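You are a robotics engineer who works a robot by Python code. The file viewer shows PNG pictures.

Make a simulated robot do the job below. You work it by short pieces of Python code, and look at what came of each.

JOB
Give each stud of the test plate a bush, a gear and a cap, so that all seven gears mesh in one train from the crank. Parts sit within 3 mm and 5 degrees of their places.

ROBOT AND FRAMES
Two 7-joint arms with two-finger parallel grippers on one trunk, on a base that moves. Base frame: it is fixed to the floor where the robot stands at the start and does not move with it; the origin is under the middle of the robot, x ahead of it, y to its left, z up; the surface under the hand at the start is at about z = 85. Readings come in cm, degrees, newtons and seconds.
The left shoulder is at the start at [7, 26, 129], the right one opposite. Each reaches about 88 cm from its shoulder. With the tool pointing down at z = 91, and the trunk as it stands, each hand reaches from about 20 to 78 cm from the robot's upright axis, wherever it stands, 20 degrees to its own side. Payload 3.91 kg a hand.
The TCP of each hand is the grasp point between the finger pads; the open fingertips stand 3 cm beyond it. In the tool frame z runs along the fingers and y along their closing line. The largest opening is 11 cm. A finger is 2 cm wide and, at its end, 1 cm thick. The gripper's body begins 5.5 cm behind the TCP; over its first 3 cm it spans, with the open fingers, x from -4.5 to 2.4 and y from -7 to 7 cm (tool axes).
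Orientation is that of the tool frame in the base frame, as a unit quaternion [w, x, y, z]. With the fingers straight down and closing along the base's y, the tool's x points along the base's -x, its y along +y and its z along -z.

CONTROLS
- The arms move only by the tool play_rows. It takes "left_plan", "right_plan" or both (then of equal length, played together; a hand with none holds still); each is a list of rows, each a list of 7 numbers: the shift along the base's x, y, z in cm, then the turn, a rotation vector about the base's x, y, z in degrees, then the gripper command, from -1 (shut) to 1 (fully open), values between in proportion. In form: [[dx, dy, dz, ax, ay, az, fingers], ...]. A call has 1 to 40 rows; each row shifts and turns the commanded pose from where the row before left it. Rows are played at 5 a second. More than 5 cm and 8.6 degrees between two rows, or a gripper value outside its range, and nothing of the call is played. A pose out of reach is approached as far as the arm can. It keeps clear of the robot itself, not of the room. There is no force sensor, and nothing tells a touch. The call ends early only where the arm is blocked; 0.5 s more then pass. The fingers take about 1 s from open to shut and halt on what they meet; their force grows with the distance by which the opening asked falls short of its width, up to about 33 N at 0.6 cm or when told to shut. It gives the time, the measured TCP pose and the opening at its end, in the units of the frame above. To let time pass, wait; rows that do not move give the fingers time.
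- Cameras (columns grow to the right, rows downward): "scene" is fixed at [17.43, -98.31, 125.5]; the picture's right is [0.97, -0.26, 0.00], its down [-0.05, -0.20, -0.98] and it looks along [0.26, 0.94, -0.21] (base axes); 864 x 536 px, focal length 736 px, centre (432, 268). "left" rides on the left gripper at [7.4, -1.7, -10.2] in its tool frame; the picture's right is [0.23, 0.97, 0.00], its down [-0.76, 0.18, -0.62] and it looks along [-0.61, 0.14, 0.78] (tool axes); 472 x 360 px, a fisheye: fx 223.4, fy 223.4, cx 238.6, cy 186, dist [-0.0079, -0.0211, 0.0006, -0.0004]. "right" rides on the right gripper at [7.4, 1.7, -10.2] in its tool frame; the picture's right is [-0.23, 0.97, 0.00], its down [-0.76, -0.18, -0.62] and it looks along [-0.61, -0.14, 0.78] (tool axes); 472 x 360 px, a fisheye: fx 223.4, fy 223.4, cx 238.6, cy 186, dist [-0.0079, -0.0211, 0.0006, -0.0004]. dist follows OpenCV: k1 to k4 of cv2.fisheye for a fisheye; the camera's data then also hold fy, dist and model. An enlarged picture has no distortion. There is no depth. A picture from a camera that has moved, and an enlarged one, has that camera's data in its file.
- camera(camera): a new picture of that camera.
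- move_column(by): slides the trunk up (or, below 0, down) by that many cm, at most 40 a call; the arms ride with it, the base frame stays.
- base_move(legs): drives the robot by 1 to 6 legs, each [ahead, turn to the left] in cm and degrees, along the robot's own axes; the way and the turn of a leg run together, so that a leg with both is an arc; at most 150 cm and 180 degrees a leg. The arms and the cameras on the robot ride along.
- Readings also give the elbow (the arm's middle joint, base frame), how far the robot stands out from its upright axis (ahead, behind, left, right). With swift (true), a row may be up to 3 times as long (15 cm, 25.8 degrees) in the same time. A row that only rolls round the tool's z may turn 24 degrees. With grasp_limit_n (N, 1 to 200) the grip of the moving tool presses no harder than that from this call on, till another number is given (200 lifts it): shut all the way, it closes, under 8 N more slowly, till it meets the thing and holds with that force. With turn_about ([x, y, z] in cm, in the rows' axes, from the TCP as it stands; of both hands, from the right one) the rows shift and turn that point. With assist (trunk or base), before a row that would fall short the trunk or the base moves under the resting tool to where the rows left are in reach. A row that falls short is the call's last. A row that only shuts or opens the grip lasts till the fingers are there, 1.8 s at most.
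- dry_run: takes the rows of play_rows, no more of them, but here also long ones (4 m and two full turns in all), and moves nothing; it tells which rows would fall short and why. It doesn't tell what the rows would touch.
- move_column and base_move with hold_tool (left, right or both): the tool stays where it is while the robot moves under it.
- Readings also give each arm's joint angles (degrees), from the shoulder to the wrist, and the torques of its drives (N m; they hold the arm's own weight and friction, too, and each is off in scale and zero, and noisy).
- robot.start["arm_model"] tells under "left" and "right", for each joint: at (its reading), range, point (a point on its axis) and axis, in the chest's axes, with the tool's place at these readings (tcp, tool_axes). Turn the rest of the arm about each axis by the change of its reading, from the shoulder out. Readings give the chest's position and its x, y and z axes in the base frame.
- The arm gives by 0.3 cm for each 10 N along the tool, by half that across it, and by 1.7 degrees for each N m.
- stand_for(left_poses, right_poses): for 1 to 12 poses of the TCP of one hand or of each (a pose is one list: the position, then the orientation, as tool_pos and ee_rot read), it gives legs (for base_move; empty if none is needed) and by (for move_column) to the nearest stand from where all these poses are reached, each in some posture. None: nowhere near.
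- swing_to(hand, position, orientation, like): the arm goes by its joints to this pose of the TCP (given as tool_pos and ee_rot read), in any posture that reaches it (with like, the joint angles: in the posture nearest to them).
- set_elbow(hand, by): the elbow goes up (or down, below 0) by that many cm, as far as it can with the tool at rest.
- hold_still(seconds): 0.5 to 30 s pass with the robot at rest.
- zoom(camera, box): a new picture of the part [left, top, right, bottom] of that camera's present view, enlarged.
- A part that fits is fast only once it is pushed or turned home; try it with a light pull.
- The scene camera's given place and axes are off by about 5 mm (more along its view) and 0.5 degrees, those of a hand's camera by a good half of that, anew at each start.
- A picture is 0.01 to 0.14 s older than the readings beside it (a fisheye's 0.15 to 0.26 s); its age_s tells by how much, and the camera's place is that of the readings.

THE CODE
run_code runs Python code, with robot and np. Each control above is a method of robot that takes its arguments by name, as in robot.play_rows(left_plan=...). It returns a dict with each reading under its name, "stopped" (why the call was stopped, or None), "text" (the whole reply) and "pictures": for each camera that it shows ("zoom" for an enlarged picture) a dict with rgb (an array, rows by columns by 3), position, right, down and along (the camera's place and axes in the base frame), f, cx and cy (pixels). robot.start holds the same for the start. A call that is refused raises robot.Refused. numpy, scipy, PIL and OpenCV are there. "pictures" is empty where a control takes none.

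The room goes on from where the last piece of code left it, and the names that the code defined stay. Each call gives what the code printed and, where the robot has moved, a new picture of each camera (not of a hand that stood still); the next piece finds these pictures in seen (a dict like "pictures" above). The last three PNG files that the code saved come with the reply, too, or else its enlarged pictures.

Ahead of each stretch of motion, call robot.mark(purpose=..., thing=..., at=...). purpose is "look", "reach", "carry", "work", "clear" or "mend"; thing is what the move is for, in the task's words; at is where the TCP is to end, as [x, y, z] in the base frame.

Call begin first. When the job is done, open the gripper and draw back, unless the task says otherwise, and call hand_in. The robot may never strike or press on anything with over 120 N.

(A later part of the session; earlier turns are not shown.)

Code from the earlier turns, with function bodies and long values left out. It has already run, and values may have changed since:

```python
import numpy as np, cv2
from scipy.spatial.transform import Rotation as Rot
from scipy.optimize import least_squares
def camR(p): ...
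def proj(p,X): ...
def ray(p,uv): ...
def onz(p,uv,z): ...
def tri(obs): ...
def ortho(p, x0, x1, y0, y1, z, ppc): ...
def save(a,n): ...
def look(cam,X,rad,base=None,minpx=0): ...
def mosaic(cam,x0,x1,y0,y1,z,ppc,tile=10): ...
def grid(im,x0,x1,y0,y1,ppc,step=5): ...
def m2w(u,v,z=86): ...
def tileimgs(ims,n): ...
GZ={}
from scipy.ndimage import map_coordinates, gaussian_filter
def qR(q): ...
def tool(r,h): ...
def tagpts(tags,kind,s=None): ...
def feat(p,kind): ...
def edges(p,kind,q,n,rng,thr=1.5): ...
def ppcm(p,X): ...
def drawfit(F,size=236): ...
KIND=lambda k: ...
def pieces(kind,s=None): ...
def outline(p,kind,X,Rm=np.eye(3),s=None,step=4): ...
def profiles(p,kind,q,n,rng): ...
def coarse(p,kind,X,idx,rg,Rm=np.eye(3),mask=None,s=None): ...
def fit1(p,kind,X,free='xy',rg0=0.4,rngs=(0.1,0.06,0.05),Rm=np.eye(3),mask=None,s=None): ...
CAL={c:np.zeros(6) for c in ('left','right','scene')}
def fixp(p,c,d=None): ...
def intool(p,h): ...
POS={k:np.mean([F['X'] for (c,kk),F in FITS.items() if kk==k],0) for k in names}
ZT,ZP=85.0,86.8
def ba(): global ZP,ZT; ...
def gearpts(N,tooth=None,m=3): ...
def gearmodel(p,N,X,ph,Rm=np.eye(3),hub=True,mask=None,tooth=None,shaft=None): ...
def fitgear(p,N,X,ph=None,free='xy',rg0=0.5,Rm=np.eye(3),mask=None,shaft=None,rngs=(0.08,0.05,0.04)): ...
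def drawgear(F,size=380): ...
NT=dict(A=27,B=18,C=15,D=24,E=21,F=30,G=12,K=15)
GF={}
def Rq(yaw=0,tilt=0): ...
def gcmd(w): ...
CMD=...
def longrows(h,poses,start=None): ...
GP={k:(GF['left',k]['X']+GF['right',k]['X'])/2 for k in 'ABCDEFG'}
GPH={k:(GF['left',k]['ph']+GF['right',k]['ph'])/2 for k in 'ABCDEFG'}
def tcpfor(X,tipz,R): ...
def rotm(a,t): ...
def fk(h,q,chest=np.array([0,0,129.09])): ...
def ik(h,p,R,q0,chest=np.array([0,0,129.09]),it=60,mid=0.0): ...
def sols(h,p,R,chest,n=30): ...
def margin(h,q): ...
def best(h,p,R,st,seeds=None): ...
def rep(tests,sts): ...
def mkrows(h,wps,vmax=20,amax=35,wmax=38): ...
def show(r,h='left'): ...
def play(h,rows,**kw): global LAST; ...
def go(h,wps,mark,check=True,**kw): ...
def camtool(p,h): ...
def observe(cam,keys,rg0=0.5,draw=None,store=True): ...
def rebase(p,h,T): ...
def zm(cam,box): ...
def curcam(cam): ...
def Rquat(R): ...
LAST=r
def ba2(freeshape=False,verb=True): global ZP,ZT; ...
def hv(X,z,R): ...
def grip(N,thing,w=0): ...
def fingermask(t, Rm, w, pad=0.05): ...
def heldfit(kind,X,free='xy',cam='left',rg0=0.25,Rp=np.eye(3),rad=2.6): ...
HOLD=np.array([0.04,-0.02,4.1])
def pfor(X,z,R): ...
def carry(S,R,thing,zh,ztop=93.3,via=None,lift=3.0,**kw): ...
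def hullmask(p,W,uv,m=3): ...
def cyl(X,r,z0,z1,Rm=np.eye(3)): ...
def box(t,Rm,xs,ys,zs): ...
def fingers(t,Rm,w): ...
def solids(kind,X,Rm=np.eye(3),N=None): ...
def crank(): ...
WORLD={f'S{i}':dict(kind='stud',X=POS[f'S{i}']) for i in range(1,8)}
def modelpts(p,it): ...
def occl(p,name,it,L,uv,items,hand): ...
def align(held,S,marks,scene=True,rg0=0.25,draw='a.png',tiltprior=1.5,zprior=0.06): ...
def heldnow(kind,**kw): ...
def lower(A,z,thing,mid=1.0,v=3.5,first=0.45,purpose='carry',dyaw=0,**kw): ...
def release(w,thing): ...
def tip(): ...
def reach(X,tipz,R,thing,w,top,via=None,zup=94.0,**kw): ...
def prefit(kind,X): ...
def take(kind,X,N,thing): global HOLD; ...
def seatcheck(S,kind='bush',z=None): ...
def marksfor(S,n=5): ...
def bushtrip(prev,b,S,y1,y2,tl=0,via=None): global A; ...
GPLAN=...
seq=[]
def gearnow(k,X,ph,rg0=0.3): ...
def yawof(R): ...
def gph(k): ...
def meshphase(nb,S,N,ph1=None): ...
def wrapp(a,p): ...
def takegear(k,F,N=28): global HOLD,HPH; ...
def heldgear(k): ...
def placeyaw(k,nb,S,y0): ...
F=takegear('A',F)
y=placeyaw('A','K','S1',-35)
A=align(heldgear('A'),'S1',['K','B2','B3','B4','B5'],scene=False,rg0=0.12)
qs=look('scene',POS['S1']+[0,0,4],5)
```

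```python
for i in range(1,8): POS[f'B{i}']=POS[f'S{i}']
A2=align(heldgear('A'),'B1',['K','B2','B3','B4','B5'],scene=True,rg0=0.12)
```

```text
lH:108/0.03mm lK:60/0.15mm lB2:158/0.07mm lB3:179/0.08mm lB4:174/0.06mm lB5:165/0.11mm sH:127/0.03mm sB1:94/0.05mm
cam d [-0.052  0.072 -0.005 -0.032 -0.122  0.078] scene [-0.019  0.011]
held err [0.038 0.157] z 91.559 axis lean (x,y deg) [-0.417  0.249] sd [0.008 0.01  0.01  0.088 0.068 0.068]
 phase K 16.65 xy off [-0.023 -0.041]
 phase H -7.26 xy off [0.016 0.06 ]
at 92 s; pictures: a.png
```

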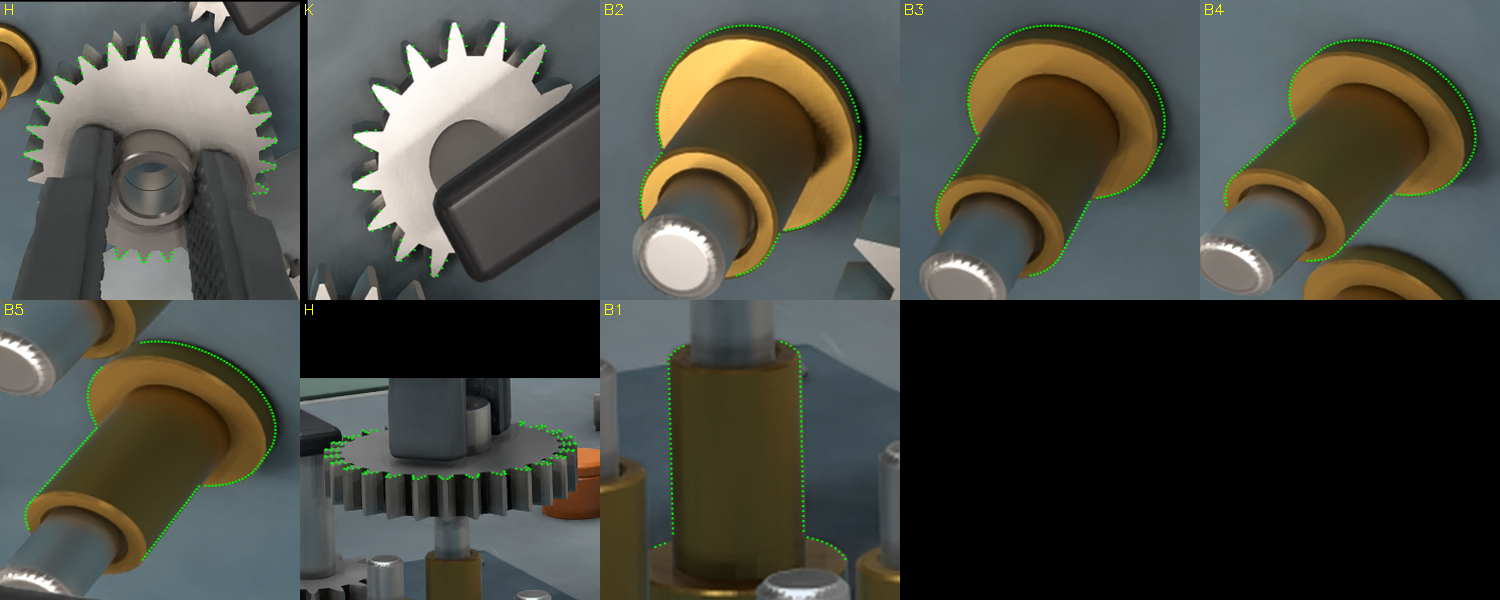

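```python
A=A2
r=lower(A,88.7,'gear',mid=0.3,v=3)
A=align(heldgear('A'),'B1',['K','B2','B3','B4','B5'],scene=True,rg0=0.12,zprior=0.15)
print('mesh error deg',wrapp(A['ph','H']-meshphase('K','S1',27,A['ph','K']),360/27))
q=look('left',(POS['S1']*0.4+GP['K']*0.6)*[1,1,0]+[0,0,88.6],2.5,base=fixp(curcam('left'),CAL['left'])); save(q['rgb'],'b.png')
```

```text
t=93.8 stopped=None pos=[34.98 30.22 93.07] d=[-0.008  0.06   0.045] drot=[-0.06 -0.22  0.  ] w=2.3 q=[77.8, 47.6, -114.4, 125.8, -66.2, -26.0, 134.4] chest=[-0.12, 0.07, 135.96]
lH:108/0.03mm lK:30/0.14mm lB2:114/0.19mm lB3:134/0.09mm lB4:117/0.08mm lB5:51/0.04mm sH:116/0.03mm sB1:41/0.04mm
cam d [-0.005  0.134  0.024  0.121 -0.087  0.043] scene [-0.038  0.009]
held err [0.028 0.053] z 88.734 axis lean (x,y deg) [-0.395  0.185] sd [0.009 0.01  0.006 0.09  0.066 0.073]
 phase K 14.16 xy off [-0.012  0.002]
 phase H -7.26 xy off [0.055 0.156]
mesh error deg -1.3698782119975546
at 94 s; pictures: scene, left, a.png, b.png
```

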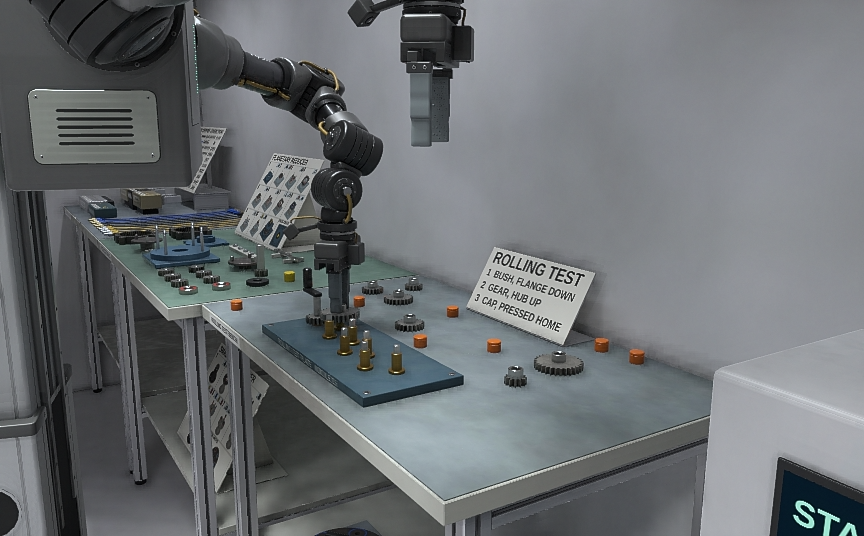

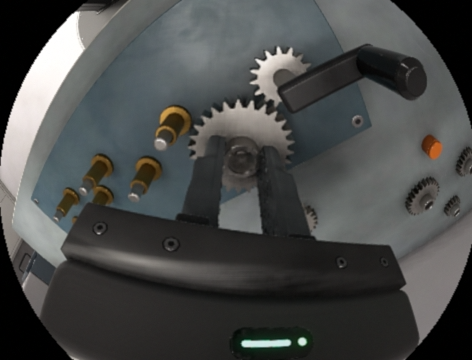

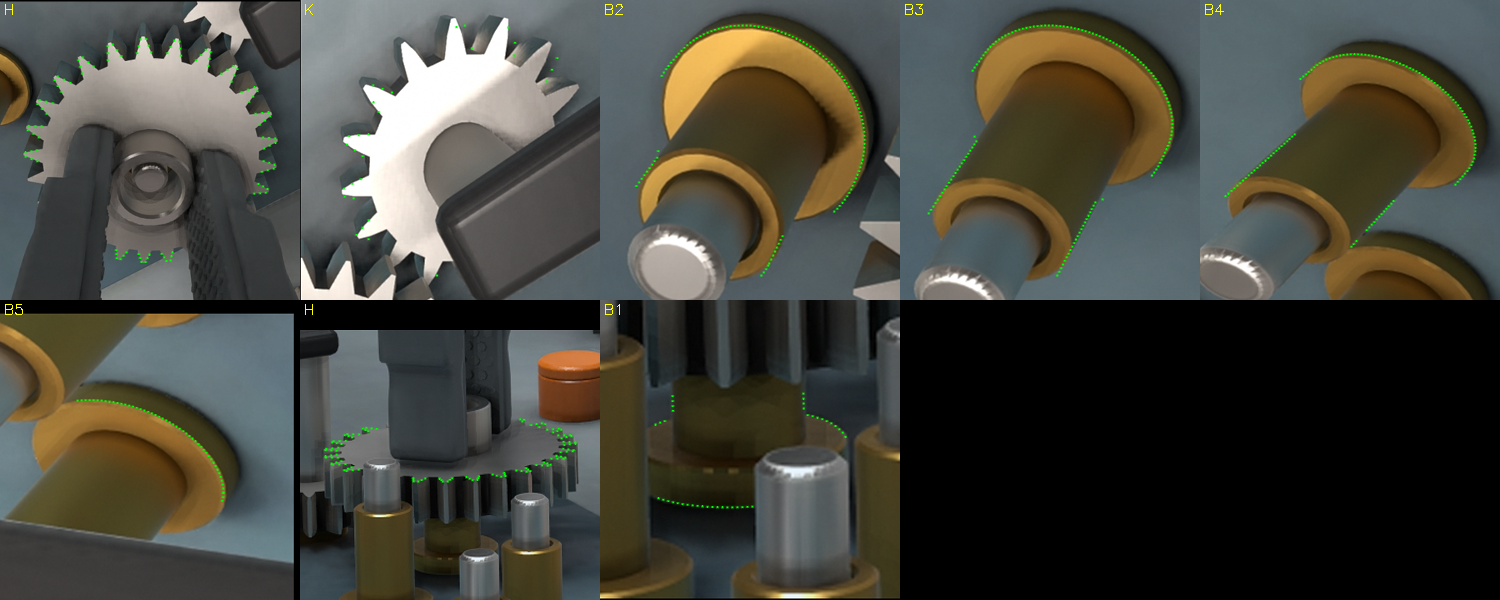

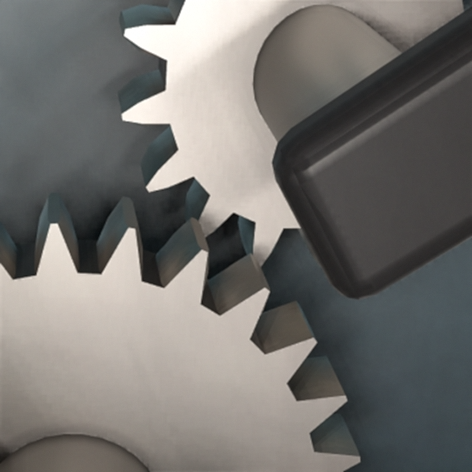

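```python
def feat(p,kind):
    key='_f'+('n' if kind in('bush','cap') else 'g')
    if key not in p:
        im=p['rgb'].astype(float)
        if kind in('bush','cap'):
            im=np.stack([gaussian_filter(im[...,i],0.7) for i in range(3)],-1)
            f=np.minimum(100*(im[...,0]-im[...,2])/(im[...,0]+im[...,2]+12),32 if kind=='bush' else 45)[...,None]
            p[key]=gaussian_filter(f[...,0],0.6)[...,None]
        else: p[key]=np.stack([gaussian_filter(im[...,i],0.9) for i in range(3)],-1)
    return p[key]
A=align(heldgear('A'),'B1',['K','B2','B3','B4','B5'],scene=True,rg0=0.15,zprior=0.15)
print('mesh error deg',wrapp(A['ph','H']-meshphase('K','S1',27,A['ph','K']),360/27))
```

```text
lH:105/0.05mm lK:29/0.10mm lB2:163/0.07mm lB3:187/0.17mm lB4:171/0.05mm lB5:53/0.05mm sH:116/0.04mm sB1:34/0.17mm
cam d [ 0.017  0.157  0.054 -0.504 -0.254  0.047] scene [0.057 0.022]
held err [ 0.109 -0.075] z 88.747 axis lean (x,y deg) [-0.356  0.265] sd [0.011 0.009 0.007 0.091 0.067 0.073]
 phase K 18.16 xy off [0.009 0.027]
 phase H -7.2 xy off [0.136 0.028]
mesh error deg 1.064088209900139
at 94 s; pictures: a.png
```

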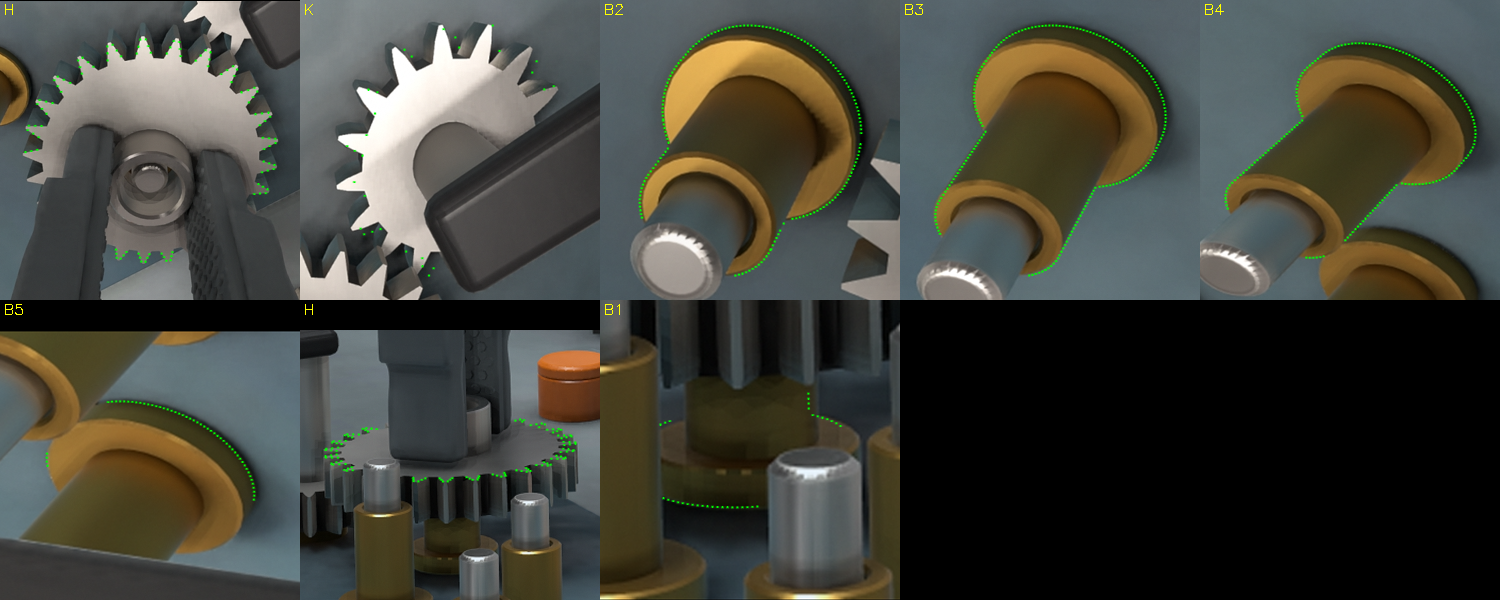

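```python
def still(s=0.5):
    global LAST
    LAST=robot.hold_still(seconds=s); show(LAST)
still()
A=align(heldgear('A'),'B1',['K','B2','B3','B4','B5'],scene=True,rg0=0.15,zprior=0.15)
print('mesh error deg',wrapp(A['ph','H']-meshphase('K','S1',27,A['ph','K']),360/27))
```

```text
t=94.3 stopped=None pos=[34.97 30.22 93.07] d=[-0.018  0.06   0.045] drot=[-0.06 -0.22  0.  ] w=2.3 q=[77.8, 47.6, -114.4, 125.8, -66.2, -26.0, 134.4] chest=[-0.13, 0.07, 135.96]
lH:105/0.03mm lK:54/0.15mm lB2:165/0.11mm lB3:189/0.10mm lB4:171/0.07mm lB5:56/0.04mm sH:117/0.04mm sB1:40/0.07mm
cam d [-0.001  0.062 -0.001 -0.144 -0.143  0.072] scene [-0.023  0.015]
held err [ 0.027 -0.074] z 88.731 axis lean (x,y deg) [-0.357  0.235] sd [0.009 0.009 0.007 0.091 0.067 0.069]
 phase K 16.7 xy off [-0.023 -0.03 ]
 phase H -7.21 xy off [0.064 0.029]
mesh error deg 0.18589778915623345
at 94 s; pictures: scene, a.png
```

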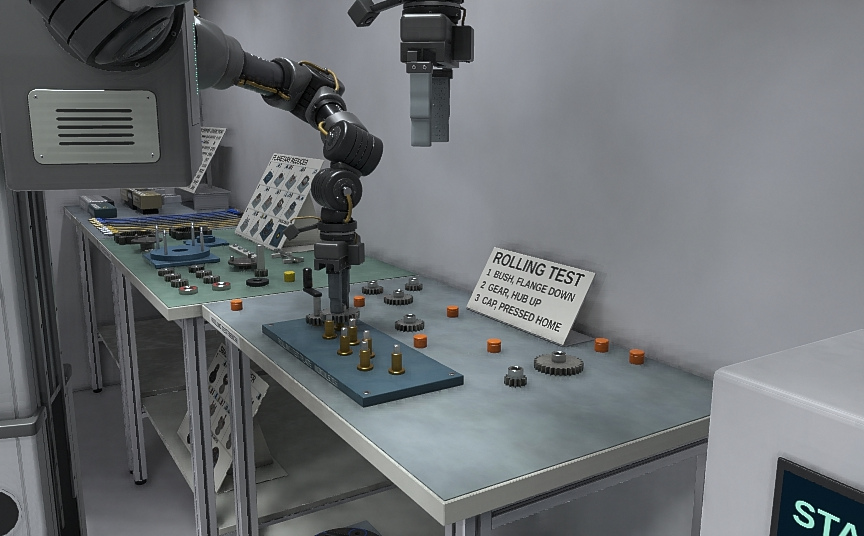

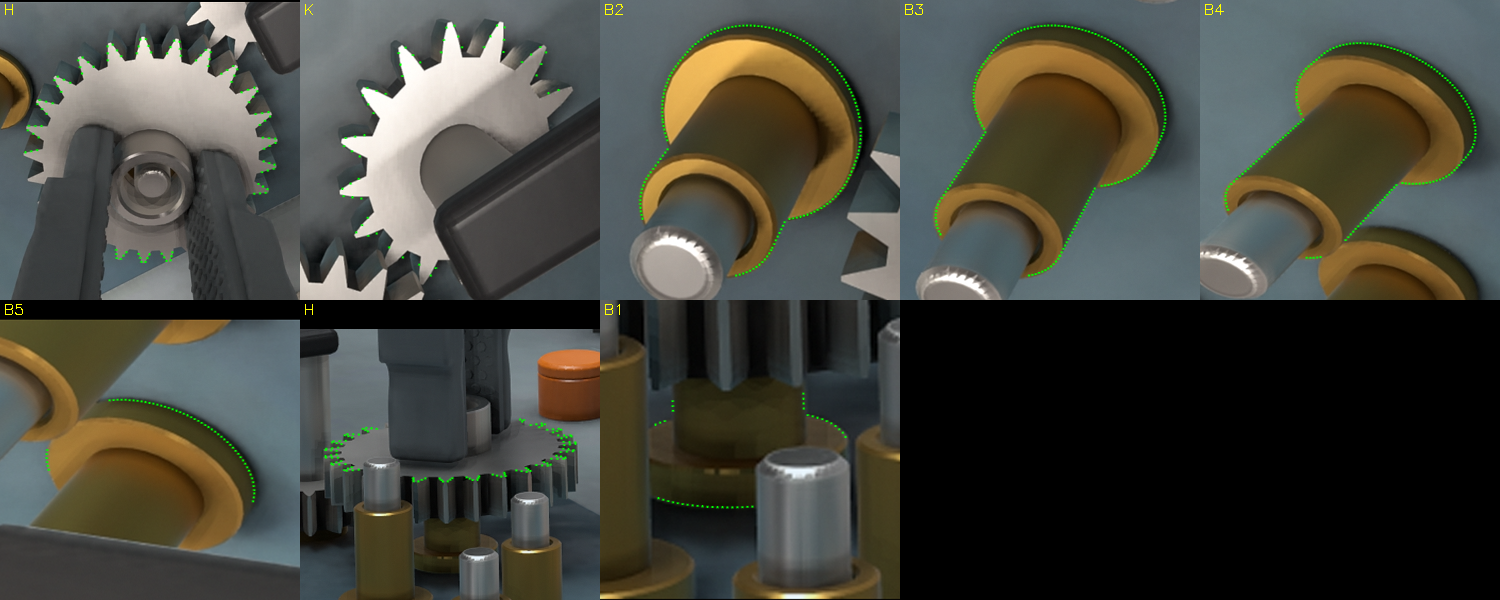

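```python
def go(h,wps,mark,check=True,settle=1,**kw):
    rows=mkrows(h,wps); rows+=[[0,0,0,0,0,0,rows[-1][6]]]*settle; assert len(rows)<=40,len(rows)
    if check:
        d=robot.dry_run(**{h+'_plan':rows})
        if 'every row is in reach' not in d['text']: print('NOT PLAYED:',d['text']); return None
    robot.mark(purpose=mark[0],thing=mark[1],at=[float(a) for a in wps[-1]['p']])
    return play(h,rows,**kw)
ZG=ZP+0.5
c=CMD['left']
r=go('left',[dict(p=c['p']+[-0.01,0.04,ZG-0.05-A['z']],v=2.5)],('carry','gear'))
A=align(heldgear('A'),'B1',['K','B2','B3','B4'],scene=True,rg0=0.15,zprior=0.15)
print('mesh error deg',wrapp(A['ph','H']-meshphase('K','S1',27,A['ph','K']),360/27), 'above seat',A['z']-ZG)
q=look('left',(POS['S1']*0.4+GP['K']*0.6)*[1,1,0]+[0,0,88.3],2.5,base=fixp(curcam('left'),CAL['left'])); save(q['rgb'],'b.png')
```

```text
t=95.4 stopped=None pos=[35.16 30.33 91.38] d=[0.182 0.13  0.049] drot=[-0.17 -0.19  0.11] w=2.3 q=[76.6, 47.0, -116.1, 123.5, -63.4, -27.1, 132.1] chest=[-0.02, -0.03, 135.77]
lH:92/0.03mm lK:50/0.15mm lB2:164/0.10mm lB3:168/0.11mm lB4:142/0.06mm sH:91/0.04mm
cam d [-0.115 -0.06   0.159 -0.059  0.061 -0.025] scene [ 0.    -0.059]
held err [ 0.059 -0.079] z 87.151 axis lean (x,y deg) [-0.049  0.014] sd [0.017 0.012 0.034 0.095 0.065 0.07 ]
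 phase K 16.75 xy off [-0.012 -0.045]
 phase H -7.09 xy off [-0.091 -0.078]
mesh error deg 0.33517267300560594 above seat 0.06405842593770217
at 95 s; pictures: scene, left, a.png, b.png
```

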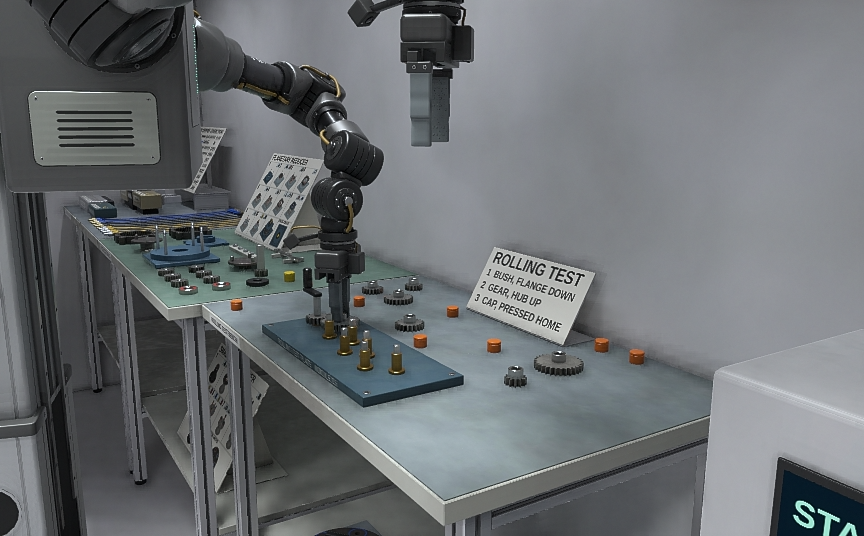

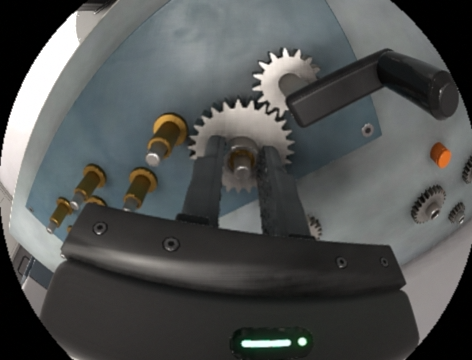

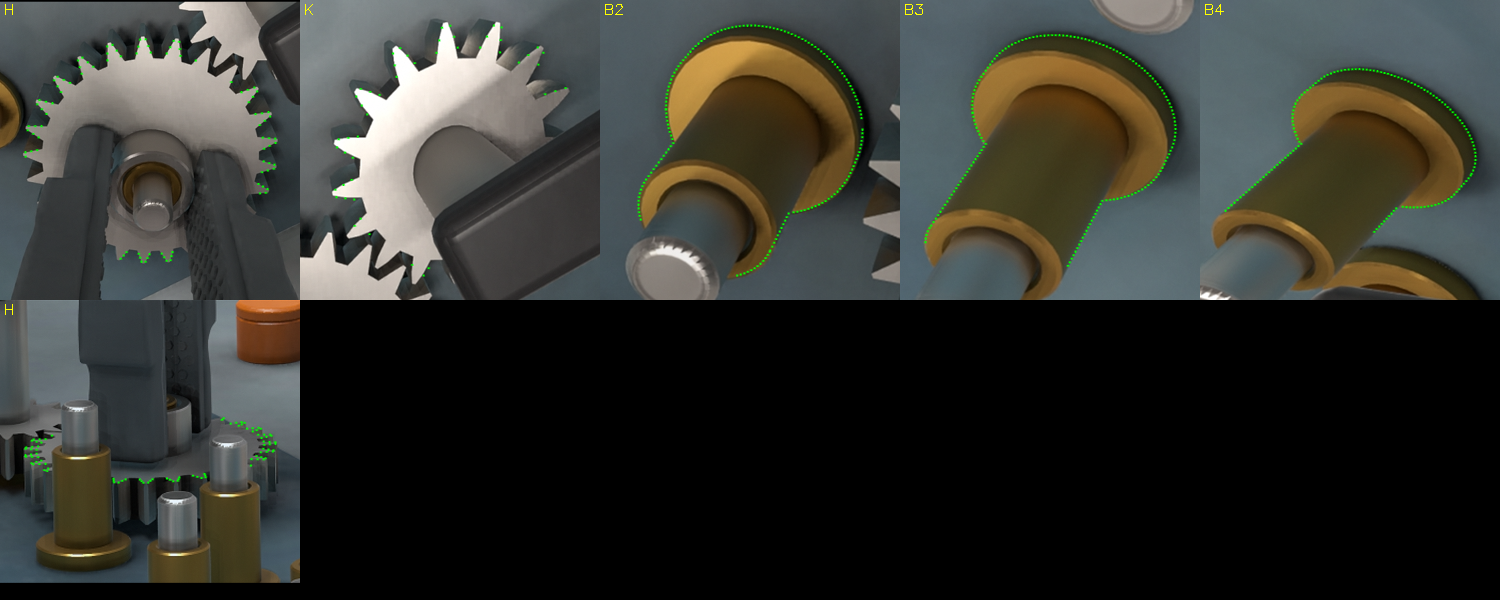

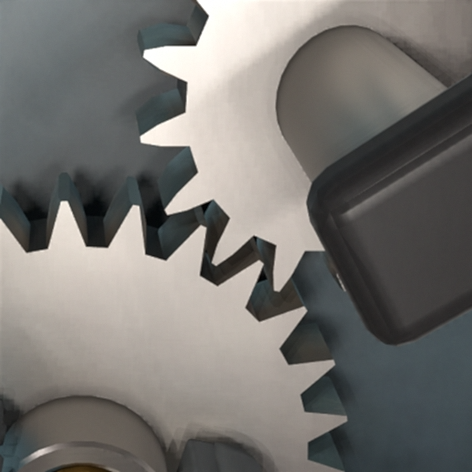

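```python
def putgear(k,S,A):
    WORLD['G'+S[1]]=dict(kind='gear',N=NT[k],X=POS[S]+[0,0,0.5],R=Rot.from_euler('z',A['ph','H'],degrees=True).as_matrix())
def outv(R): return np.r_[R[:2,2]/max(1e-9,np.linalg.norm(R[:2,2])),0]
def gearreach(k,yaw,tl,via=None):
    R=Rq(yaw,tl); s=np.sin(np.radians(tl))
    r=reach(GP[k]+0.5*s*outv(R),ZT+1.42+0.8*s,R,'gear',3.9,ZT+2.4,via=via,zup=94.2)
    if r is None or r['stopped']: return None
    F=gearnow(k,GP[k],GPH[k]); save(tileimgs([F['p']['rgb'],drawgear(F,472)],2),'a.png'); return F
release(3.8,'gear'); putgear('A','S1',A)
F=gearreach('C',15,8)
```

```text
t=96.2 stopped=None pos=[35.15 30.35 91.35] d=[0.172 0.15  0.019] drot=[0.06 0.22 0.22] w=3.8 q=[76.6, 46.8, -116.0, 123.2, -63.6, -26.5, 132.2] chest=[-0.04, -0.03, 135.77]
t=100.6 stopped=None pos=[56.4  62.88 89.49] d=[-0.032  0.036 -0.018] drot=[-0.11 -0.11 -0.03] w=3.89 q=[72.3, 45.9, -113.5, 34.5, -49.0, 19.2, 105.3] chest=[-0.1, -0.06, 135.8]
gear in tool [0.304 0.012 4.486] moved [-0.049  0.033] phase 14.33 was 14.15 res 1.44 56
at 101 s; pictures: scene, left, a.png
```

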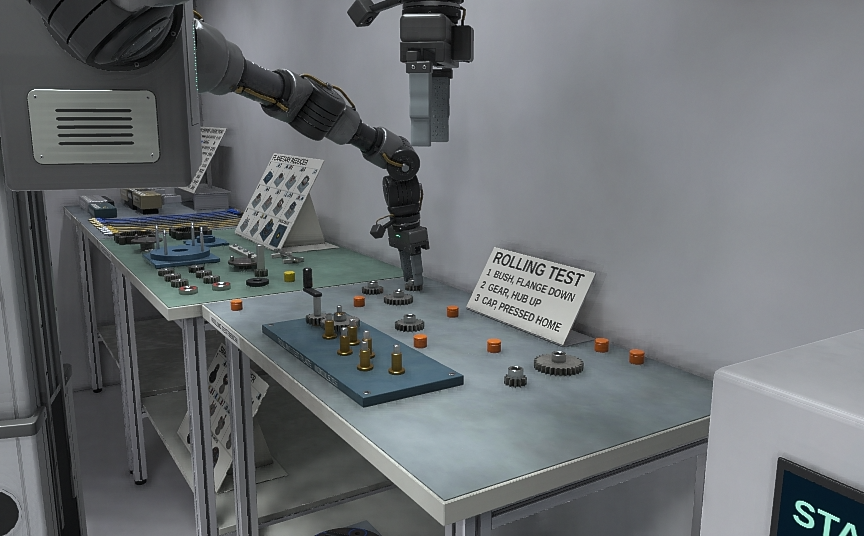

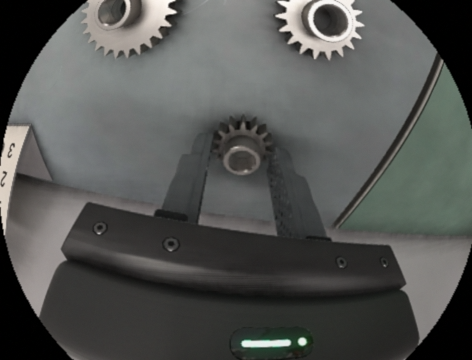

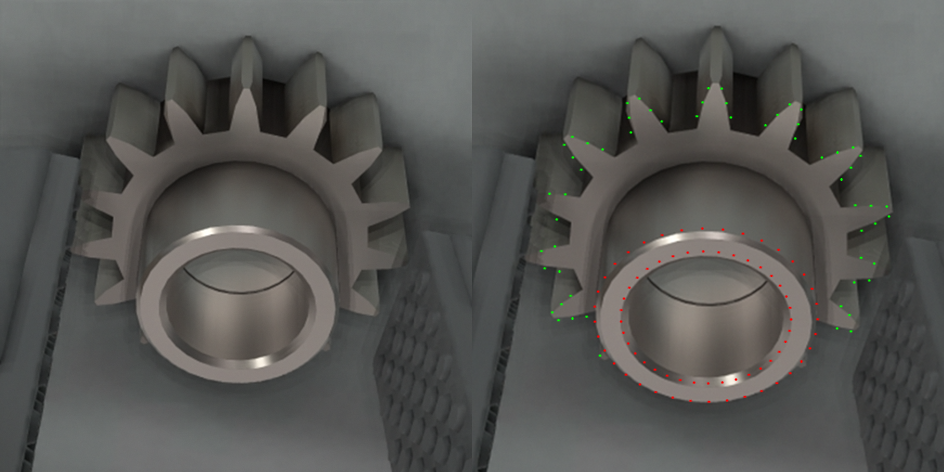

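```python
TW={}
RO=np.array([-0.165,-0.003,0.159]); TW0=np.array([0.175,0.121,0.067])
RING=[1.13,0.92]
def gearpts(N,tooth=None,m=3):
    w=TW.get(N,TW0) if tooth is None else tooth; rp=0.125*N; P=[];Nn=[]; sl=np.gradient(w,RO)
    for k in range(N):
        a=2*np.pi*k/N; c,s=np.cos(a),np.sin(a); M=np.array([[c,-s],[s,c]])
        for sg in (-1,1):
            for ro,ww,d in zip(RO,w,sl): P.append(M@[rp+ro,sg*ww]); Nn.append(M@np.array([1,sg*d])/np.hypot(1,d))
    return np.array(P),np.array(Nn)
def fittooth(F):
    N=F['N']; p=F['p']; X=F['X'].copy(); ph=F['ph']; w=TW.get(N,TW0).copy(); sc=F['sc']
    for rg in (0.07,0.05,0.04,0.03):
        L,uv,n,ok=gearmodel(p,N,X,ph,mask=F['mask'],tooth=w,shaft=F['shaft']); e,ok2,b=edges(p,'g',uv,n,max(2,rg*sc)); ok&=ok2
        def f(v):
            P,_=gearpts(N,w+v[3:]); L=np.c_[P,np.full(len(P),1.2)]@Rot.from_rotvec([0,0,ph+v[2]]).as_matrix().T
            return ((proj(p,X+[v[0],v[1],0]+L[ok])-e[ok])*n[ok]).sum(1)
        r=least_squares(f,np.zeros(6),loss='cauchy',f_scale=0.7); X[:2]+=r.x[:2]; ph+=r.x[2]; w=w+r.x[3:]
    print(N,w,np.median(abs(r.fun)).round(2)); TW[N]=w
fittooth(F)
for k in 'ABDEFG': fittooth(GF['left' if k in 'ABD' else 'right',k])
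fittooth(GF['right','K'])
F=gearnow('C',F['X'],F['ph'],rg0=0.1)
# radial brightness profile of the hub's top
th=np.linspace(0,2*np.pi,90,endpoint=False); g=F['p']['rgb'].mean(2)
for h in (2.35,2.4,2.45):
    rr=np.arange(0.75,1.3,0.025); pr=[]
    for r_ in rr:
        uv=proj(F['p'],F['X']+np.c_[r_*np.cos(th),r_*np.sin(th),np.full(90,h)]); pr.append(map_coordinates(g,[uv[:,1],uv[:,0]],order=1))
    d=np.median(abs(np.diff(pr,axis=0)),1); print(h,dict(zip((rr[1:]-0.0125).round(3).tolist(),d.round(0).tolist())))
save(drawgear(F,600),'a.png')
```

```text
15 [0.142 0.109 0.051] 0.08
27 [0.176 0.119 0.059] 0.06
18 [0.154 0.112 0.054] 0.11
24 [0.165 0.113 0.054] 0.1
21 [0.16  0.113 0.055] 0.11
30 [0.175 0.115 0.063] 0.12
12 [0.141 0.114 0.062] 0.11
16 [0.153 0.115 0.059] 0.07
gear in tool [0.319 0.009 4.484] moved [-0.014 -0.007] phase 14.22 was 14.33 res 0.1 59
2.35 {0.763: 2.0, 0.788: 2.0, 0.813: 2.0, 0.838: 3.0, 0.863: 4.0, 0.888: 1.0, 0.913: 1.0, 0.938: 1.0, 0.963: 1.0, 0.988: 1.0, 1.013: 2.0, 1.038: 2.0, 1.063: 1.0, 1.088: 1.0, 1.113: 2.0, 1.138: 1.0, 1.163: 1.0, 1.188: 2.0, 1.213: 3.0, 1.238: 2.0, 1.263: 2.0}
2.4 {0.763: 1.0, 0.788: 2.0, 0.813: 13.0, 0.838: 14.0, 0.863: 2.0, 0.888: 1.0, 0.913: 1.0, 0.938: 1.0, 0.963: 1.0, 0.988: 1.0, 1.013: 1.0, 1.038: 1.0, 1.063: 1.0, 1.088: 1.0, 1.113: 2.0, 1.138: 6.0, 1.163: 4.0, 1.188: 7.0, 1.213: 2.0, 1.238: 1.0, 1.263: 1.0}
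2.45 {0.763: 2.0, 0.788: 4.0, 0.813: 4.0, 0.838: 3.0, 0.863: 5.0, 0.888: 6.0, 0.913: 5.0, 0.938: 1.0, 0.963: 1.0, 0.988: 0.0, 1.013: 0.0, 1.038: 0.0, 1.063: 1.0, 1.088: 2.0, 1.113: 4.0, 1.138: 9.0, 1.163: 23.0, 1.188: 3.0, 1.213: 1.0, 1.238: 1.0, 1.263: 1.0}
at 101 s; pictures: a.png
```

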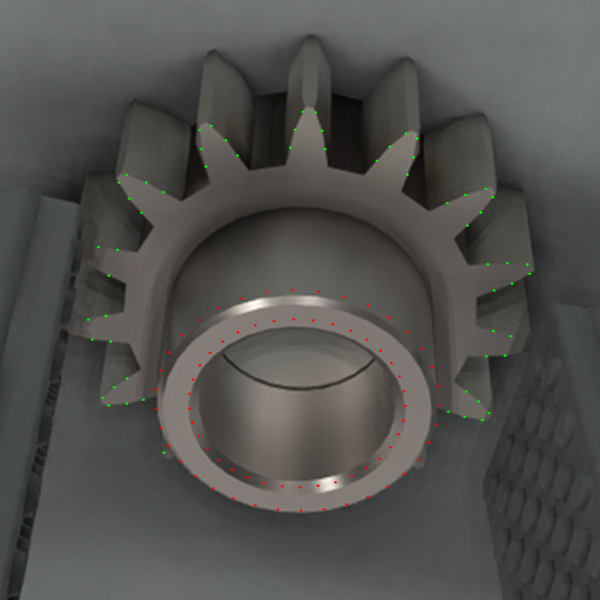

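```python
def gmarks(S,n=4):
    return [k for k in marksfor(S,n+1) if k[1:]!=S[1:]][:n+1]
def gearcarry(k,F,S,nb,y0,tl,via=None,ztop=93.5):
    global A
    F=takegear(k,F)
    if not 2.15<LAST['left_gripper_width']<2.5: print('width'); return
    y=placeyaw(k,nb,S,y0); print('yaw',y)
    r=carry(S,Rq(y,tl),'gear',91.55,ztop=ztop,via=via,settle=2)
    if r is None or r['stopped']: return
    gearalign(k,S,nb)
def gearalign(k,S,nb,**kw):
    global A
    A=align(heldgear(k),'B'+S[1],gmarks(S),scene=True,rg0=0.15,**kw)
    ph1=A.get(('ph',nb)); A['mesh']=wrapp(A['ph','H']-meshphase(nb,S,NT[k],ph1),360/NT[k]); print('mesh error deg',round(A['mesh'],2))
gearcarry('C',F,'S2','G1',-68,8)
```

```text
t=102.0 stopped=None pos=[56.44 62.93 89.47] d=[ 0.008  0.086 -0.038] drot=[ 0.   -0.1  -0.02] w=2.24 q=[72.2, 45.6, -113.7, 33.8, -49.0, 19.6, 105.1] chest=[-0.1, -0.07, 135.8]
gear in tool [ 0.327 -0.027  4.463] moved [0.038 0.021] phase 14.31 was 14.22 res 0.05 32
yaw -78.08530959489784
t=106.3 stopped=None pos=[32.45 25.99 96.13] d=[ 0.019 -0.009  0.115] drot=[-0.18  0.17  0.12] w=2.24 q=[81.4, 47.5, -116.9, 135.5, -60.3, -27.8, 92.1] chest=[0.1, -0.01, 135.85]
lH:34/0.04mm lG1:147/0.02mm lB3:13/0.07mm lK:42/0.03mm lB4:35/0.06mm lB5:148/0.11mm sH:43/0.18mm sB2:113/0.10mm
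cam d [ 0.025  0.159 -0.082 -0.085  0.093 -0.121] scene [-0.022  0.025]
held err [-0.021  0.183] z 91.628 axis lean (x,y deg) [ 0.012 -1.043] sd [0.009 0.02  0.011 0.366 0.154 0.197]
 phase G1 -6.89 xy off [0.048 0.011]
 phase K 16.45 xy off [-0.015  0.014]
 phase H -78.48 xy off [-0.027  0.206]
mesh error deg 0.61
at 106 s; pictures: scene, left, a.png
```

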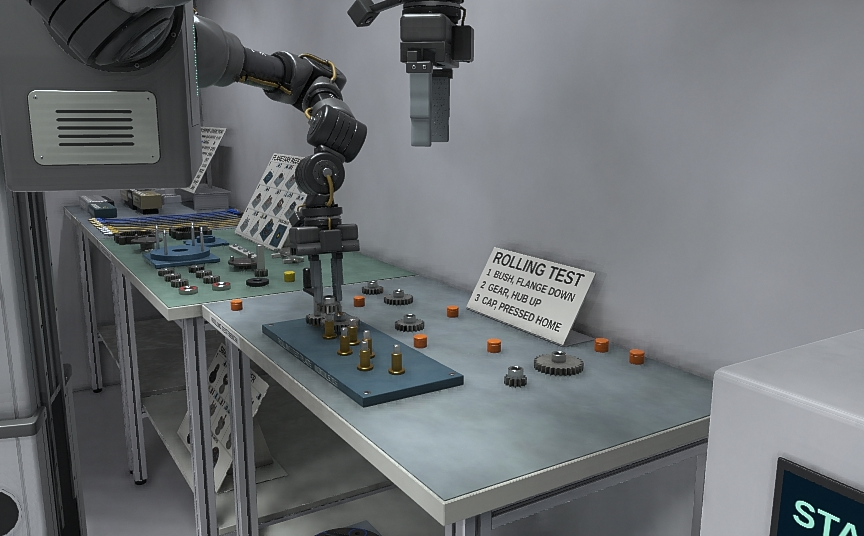

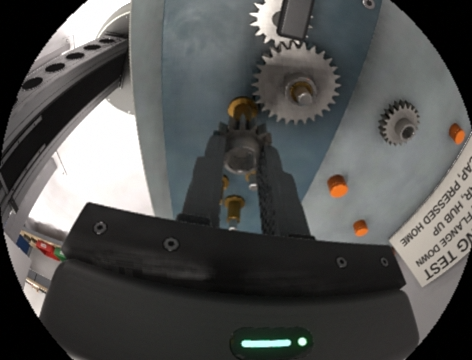

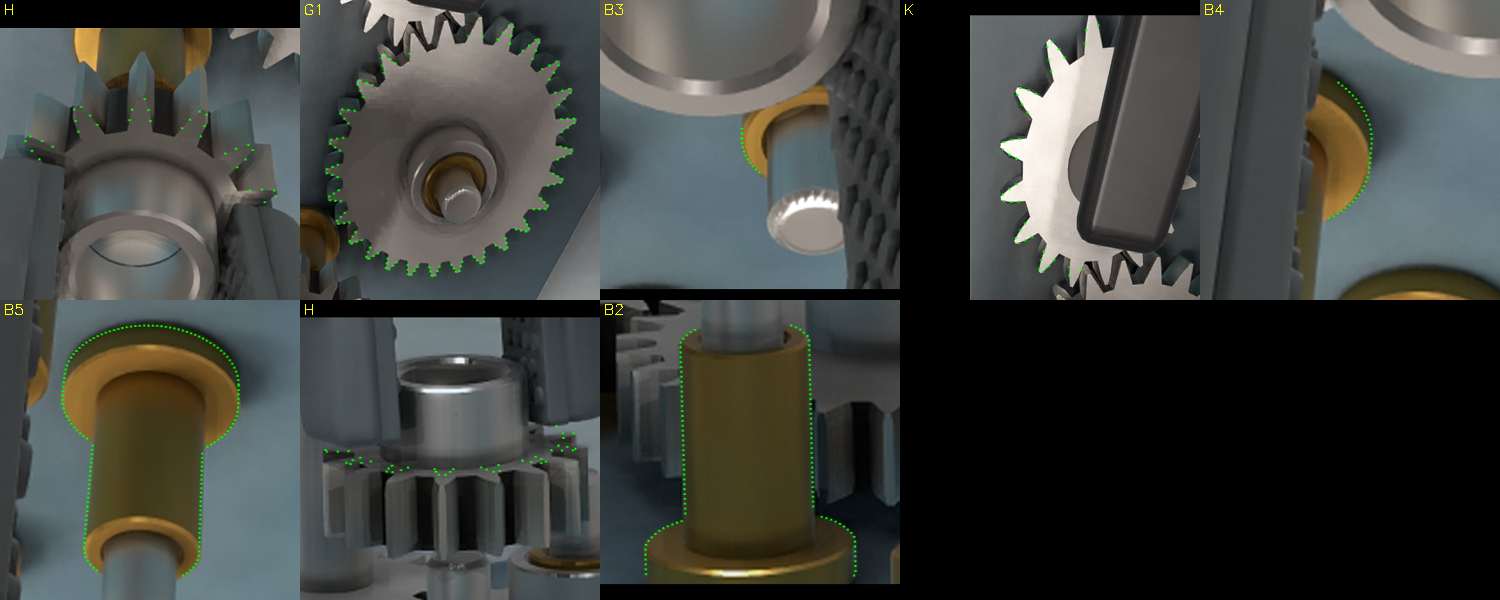

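```python
def gmarks(S,n=5): return marksfor(S,n)
gearalign('C','S2','G1')
```

```text
lH:33/0.05mm lB2:92/0.12mm lG1:149/0.03mm lB3:13/0.17mm lK:42/0.02mm lB4:35/0.05mm lB5:148/0.11mm sH:43/0.14mm sB2:113/0.10mm
cam d [ 0.05   0.094 -0.08  -0.015  0.16  -0.088] scene [-0.023  0.026]
held err [0.002 0.156] z 91.629 axis lean (x,y deg) [-0.184 -1.416] sd [0.007 0.021 0.011 0.365 0.171 0.17 ]
 phase G1 -6.87 xy off [ 0.053 -0.027]
 phase K 16.58 xy off [-0.011 -0.025]
 phase H -78.14 xy off [-0.004  0.178]
mesh error deg 0.99
at 106 s; pictures: a.png
```

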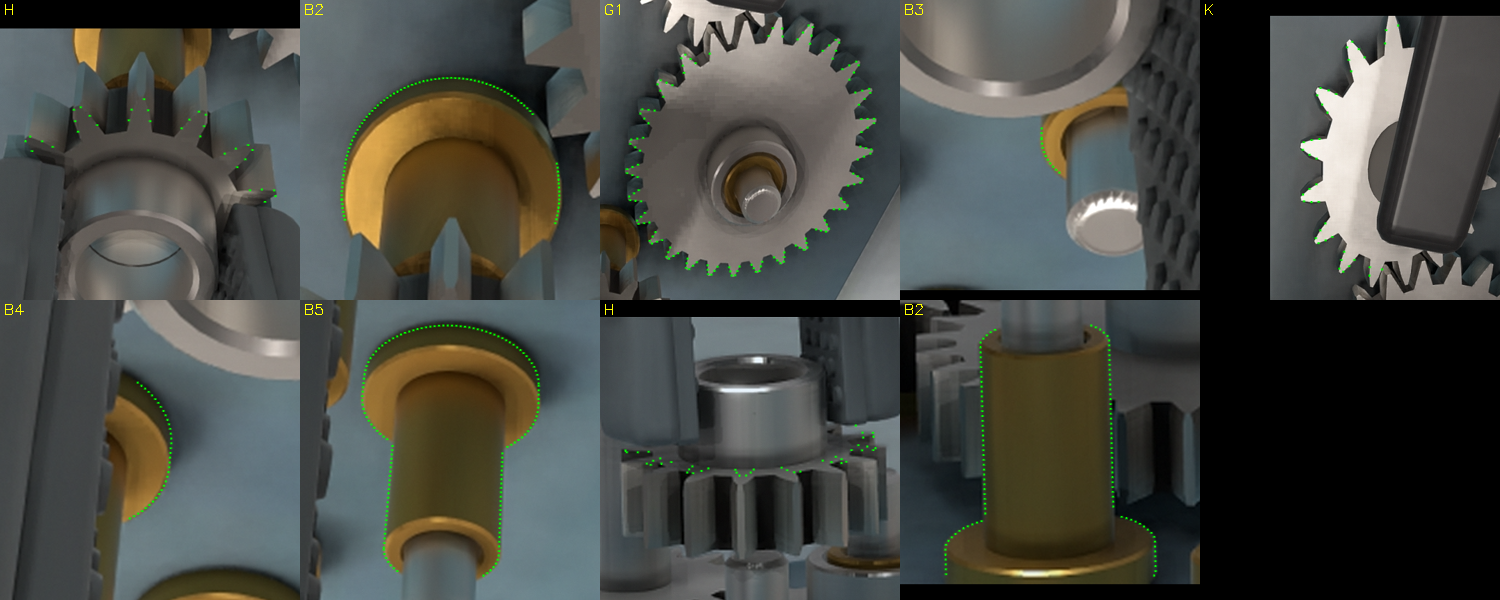

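```python
def gearseat(k,S,nb):
    global A
    r=lower(A,89.0,'gear',mid=0.7,v=3.2,dyaw=-A['mesh'],first=0.6,settle=1)
    if r is None or r['stopped']: return False
    gearalign(k,S,nb,zprior=0.15,draw=None)
    if A['z']>89.25 or abs(A['mesh'])*NT[k]>35: print('CHECK'); return False
    c=CMD['left']; e=np.clip(A['err']+np.radians(A['tilt'])*0.7,-0.06,0.06)*0.5
    r=go('left',[dict(p=c['p']+[-e[0],-e[1],ZG-0.06-A['z']],v=2.5)],('carry','gear'))
    gearalign(k,S,nb,zprior=0.15); print('above seat',A['z']-ZG)
    X=(POS[S]*WORLD[nb]['N']+WORLD[nb]['X']*NT[k])/(NT[k]+WORLD[nb]['N']); X[2]=88.3
    q=look('left',X,2.8,base=fixp(curcam('left'),CAL['left'])); qs=look('scene',POS[S]+[0,0,2],4)
    save(np.hstack([cv2.resize(q['rgb'],(536,536)),qs['rgb']]),'b.png')
    return A['z']-ZG<0.15
ok=gearseat('C','S2','G1'); print(ok)
```

```text
t=107.8 stopped=None pos=[32.59 25.9  93.28] d=[ 0.156  0.039 -0.106] drot=[ 0.17  0.12 -0.11] w=2.24 q=[77.1, 46.8, -116.9, 131.3, -57.9, -29.9, 86.7] chest=[0.11, 0.02, 135.85]
lH:26/0.16mm lB2:47/0.05mm lG1:141/0.07mm lB3:57/0.10mm lK:41/0.06mm lB4:28/0.07mm lB5:55/0.05mm sH:45/0.04mm sB2:100/0.05mm
cam d [-0.101  0.098  0.183 -0.304 -0.015 -0.104] scene [-0.021  0.001]
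held err [ 0.033 -0.145] z 88.807 axis lean (x,y deg) [ 0.511 -1.829] sd [0.007 0.017 0.007 0.295 0.164 0.184]
 phase G1 -6.87 xy off [ 0.016 -0.011]
 phase K 16.61 xy off [-0.02 -0.03]
 phase H -80.34 xy off [-0.11  -0.058]
mesh error deg -1.2
t=108.9 stopped=None pos=[32.52 26.05 91.69] d=[0.106 0.159 0.085] drot=[ 0.08  0.18 -0.28] w=2.24 q=[74.4, 46.6, -116.8, 128.8, -56.0, -31.1, 83.7] chest=[0.07, 0.02, 135.86]
lH:27/0.03mm lB2:9/0.07mm lG1:125/0.03mm lB3:87/0.08mm lK:42/0.04mm lB4:29/0.07mm sH:36/0.16mm sB2:46/0.05mm
cam d [-0.037 -0.006  0.106 -0.1   -0.002  0.041] scene [-0.022  0.01 ]
held err [ 0.127 -0.034] z 87.162 axis lean (x,y deg) [-0.502 -1.213] sd [0.009 0.017 0.007 0.33  0.167 0.197]
 phase G1 -6.9 xy off [0.035 0.002]
 phase K 16.51 xy off [-0.012 -0.004]
 phase H -78.39 xy off [ 0.059 -0.091]
mesh error deg 0.7
above seat 0.07505756193988589
True
at 109 s; pictures: scene, left, a.png, b.png
```

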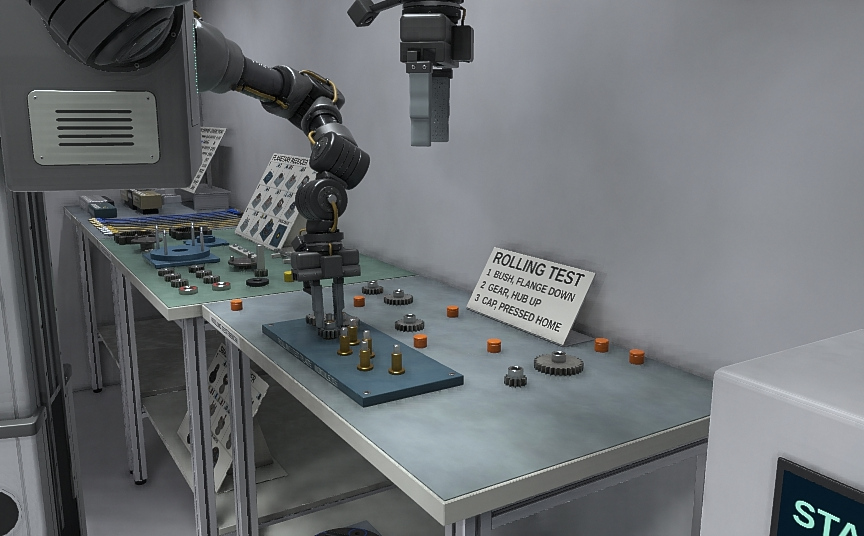

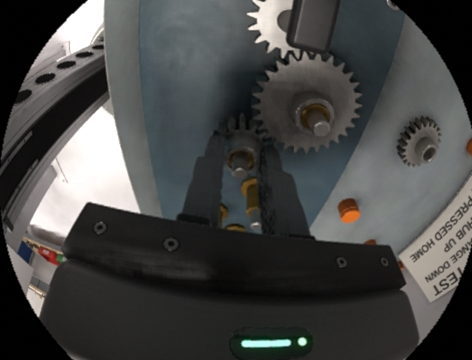

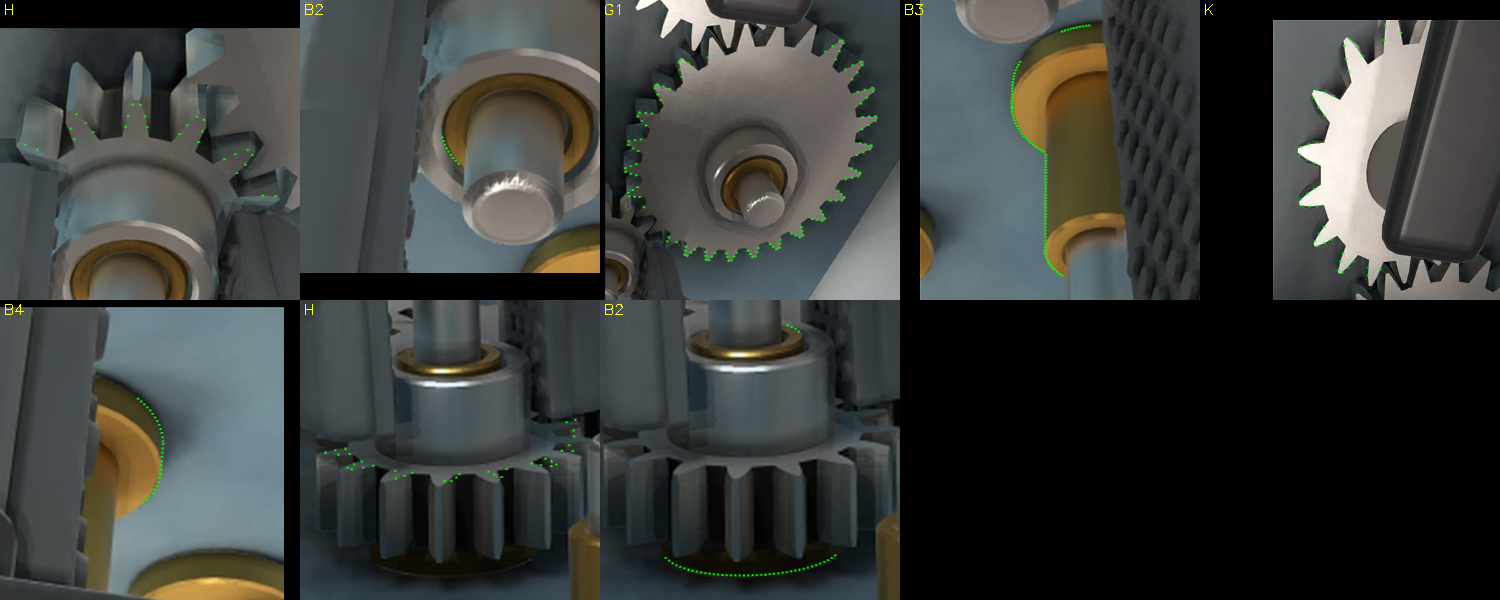

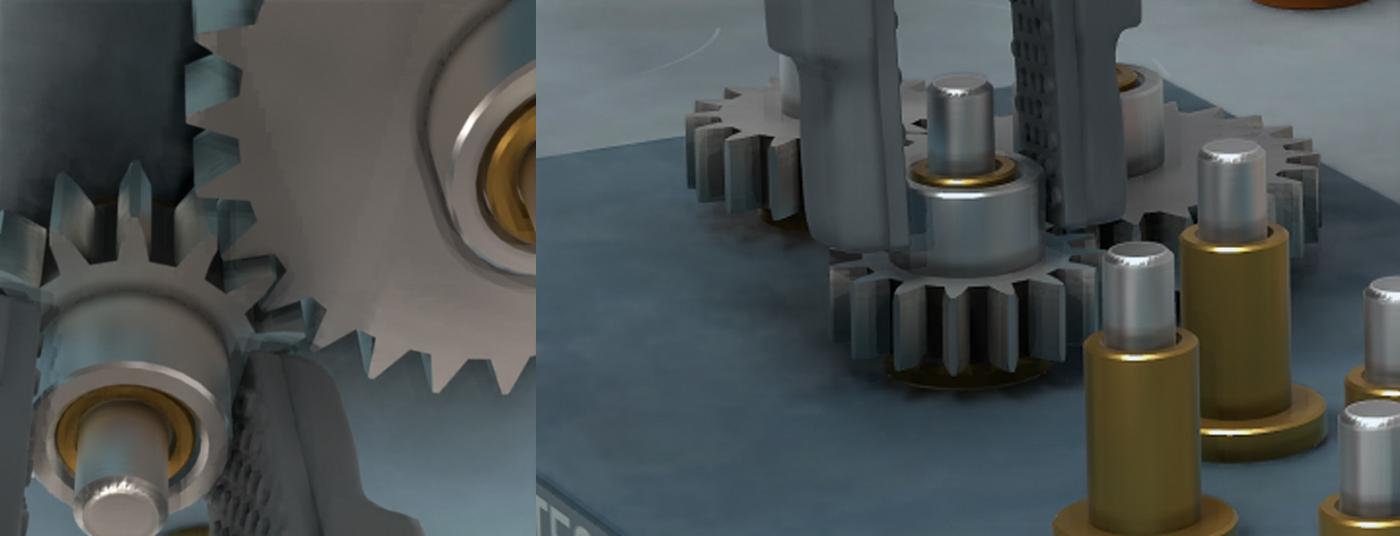

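```python
release(3.8,'gear'); putgear('C','S2',A)
F=gearreach('F',-35,12)
```

```text
t=109.5 stopped=None pos=[32.5  25.89 91.58] d=[ 0.086 -0.001 -0.025] drot=[ 0.08  0.18 -0.28] w=3.78 q=[74.3, 46.7, -116.8, 128.6, -55.8, -31.1, 83.5] chest=[0.11, -0.03, 135.85]
t=113.5 stopped=None pos=[66.27  5.32 89.39] d=[ 0.106 -0.082 -0.136] drot=[ 0.1   0.04 -0.33] w=3.84 q=[74.1, -5.9, -111.8, 32.3, -53.8, 6.0, 99.0] chest=[0.08, -0.0, 135.94]
gear in tool [ 0.541 -0.145  4.366] moved [-0.099 -0.113] phase 10.57 was 10.74 res 0.81 92
at 113 s; pictures: scene, left, a.png
```

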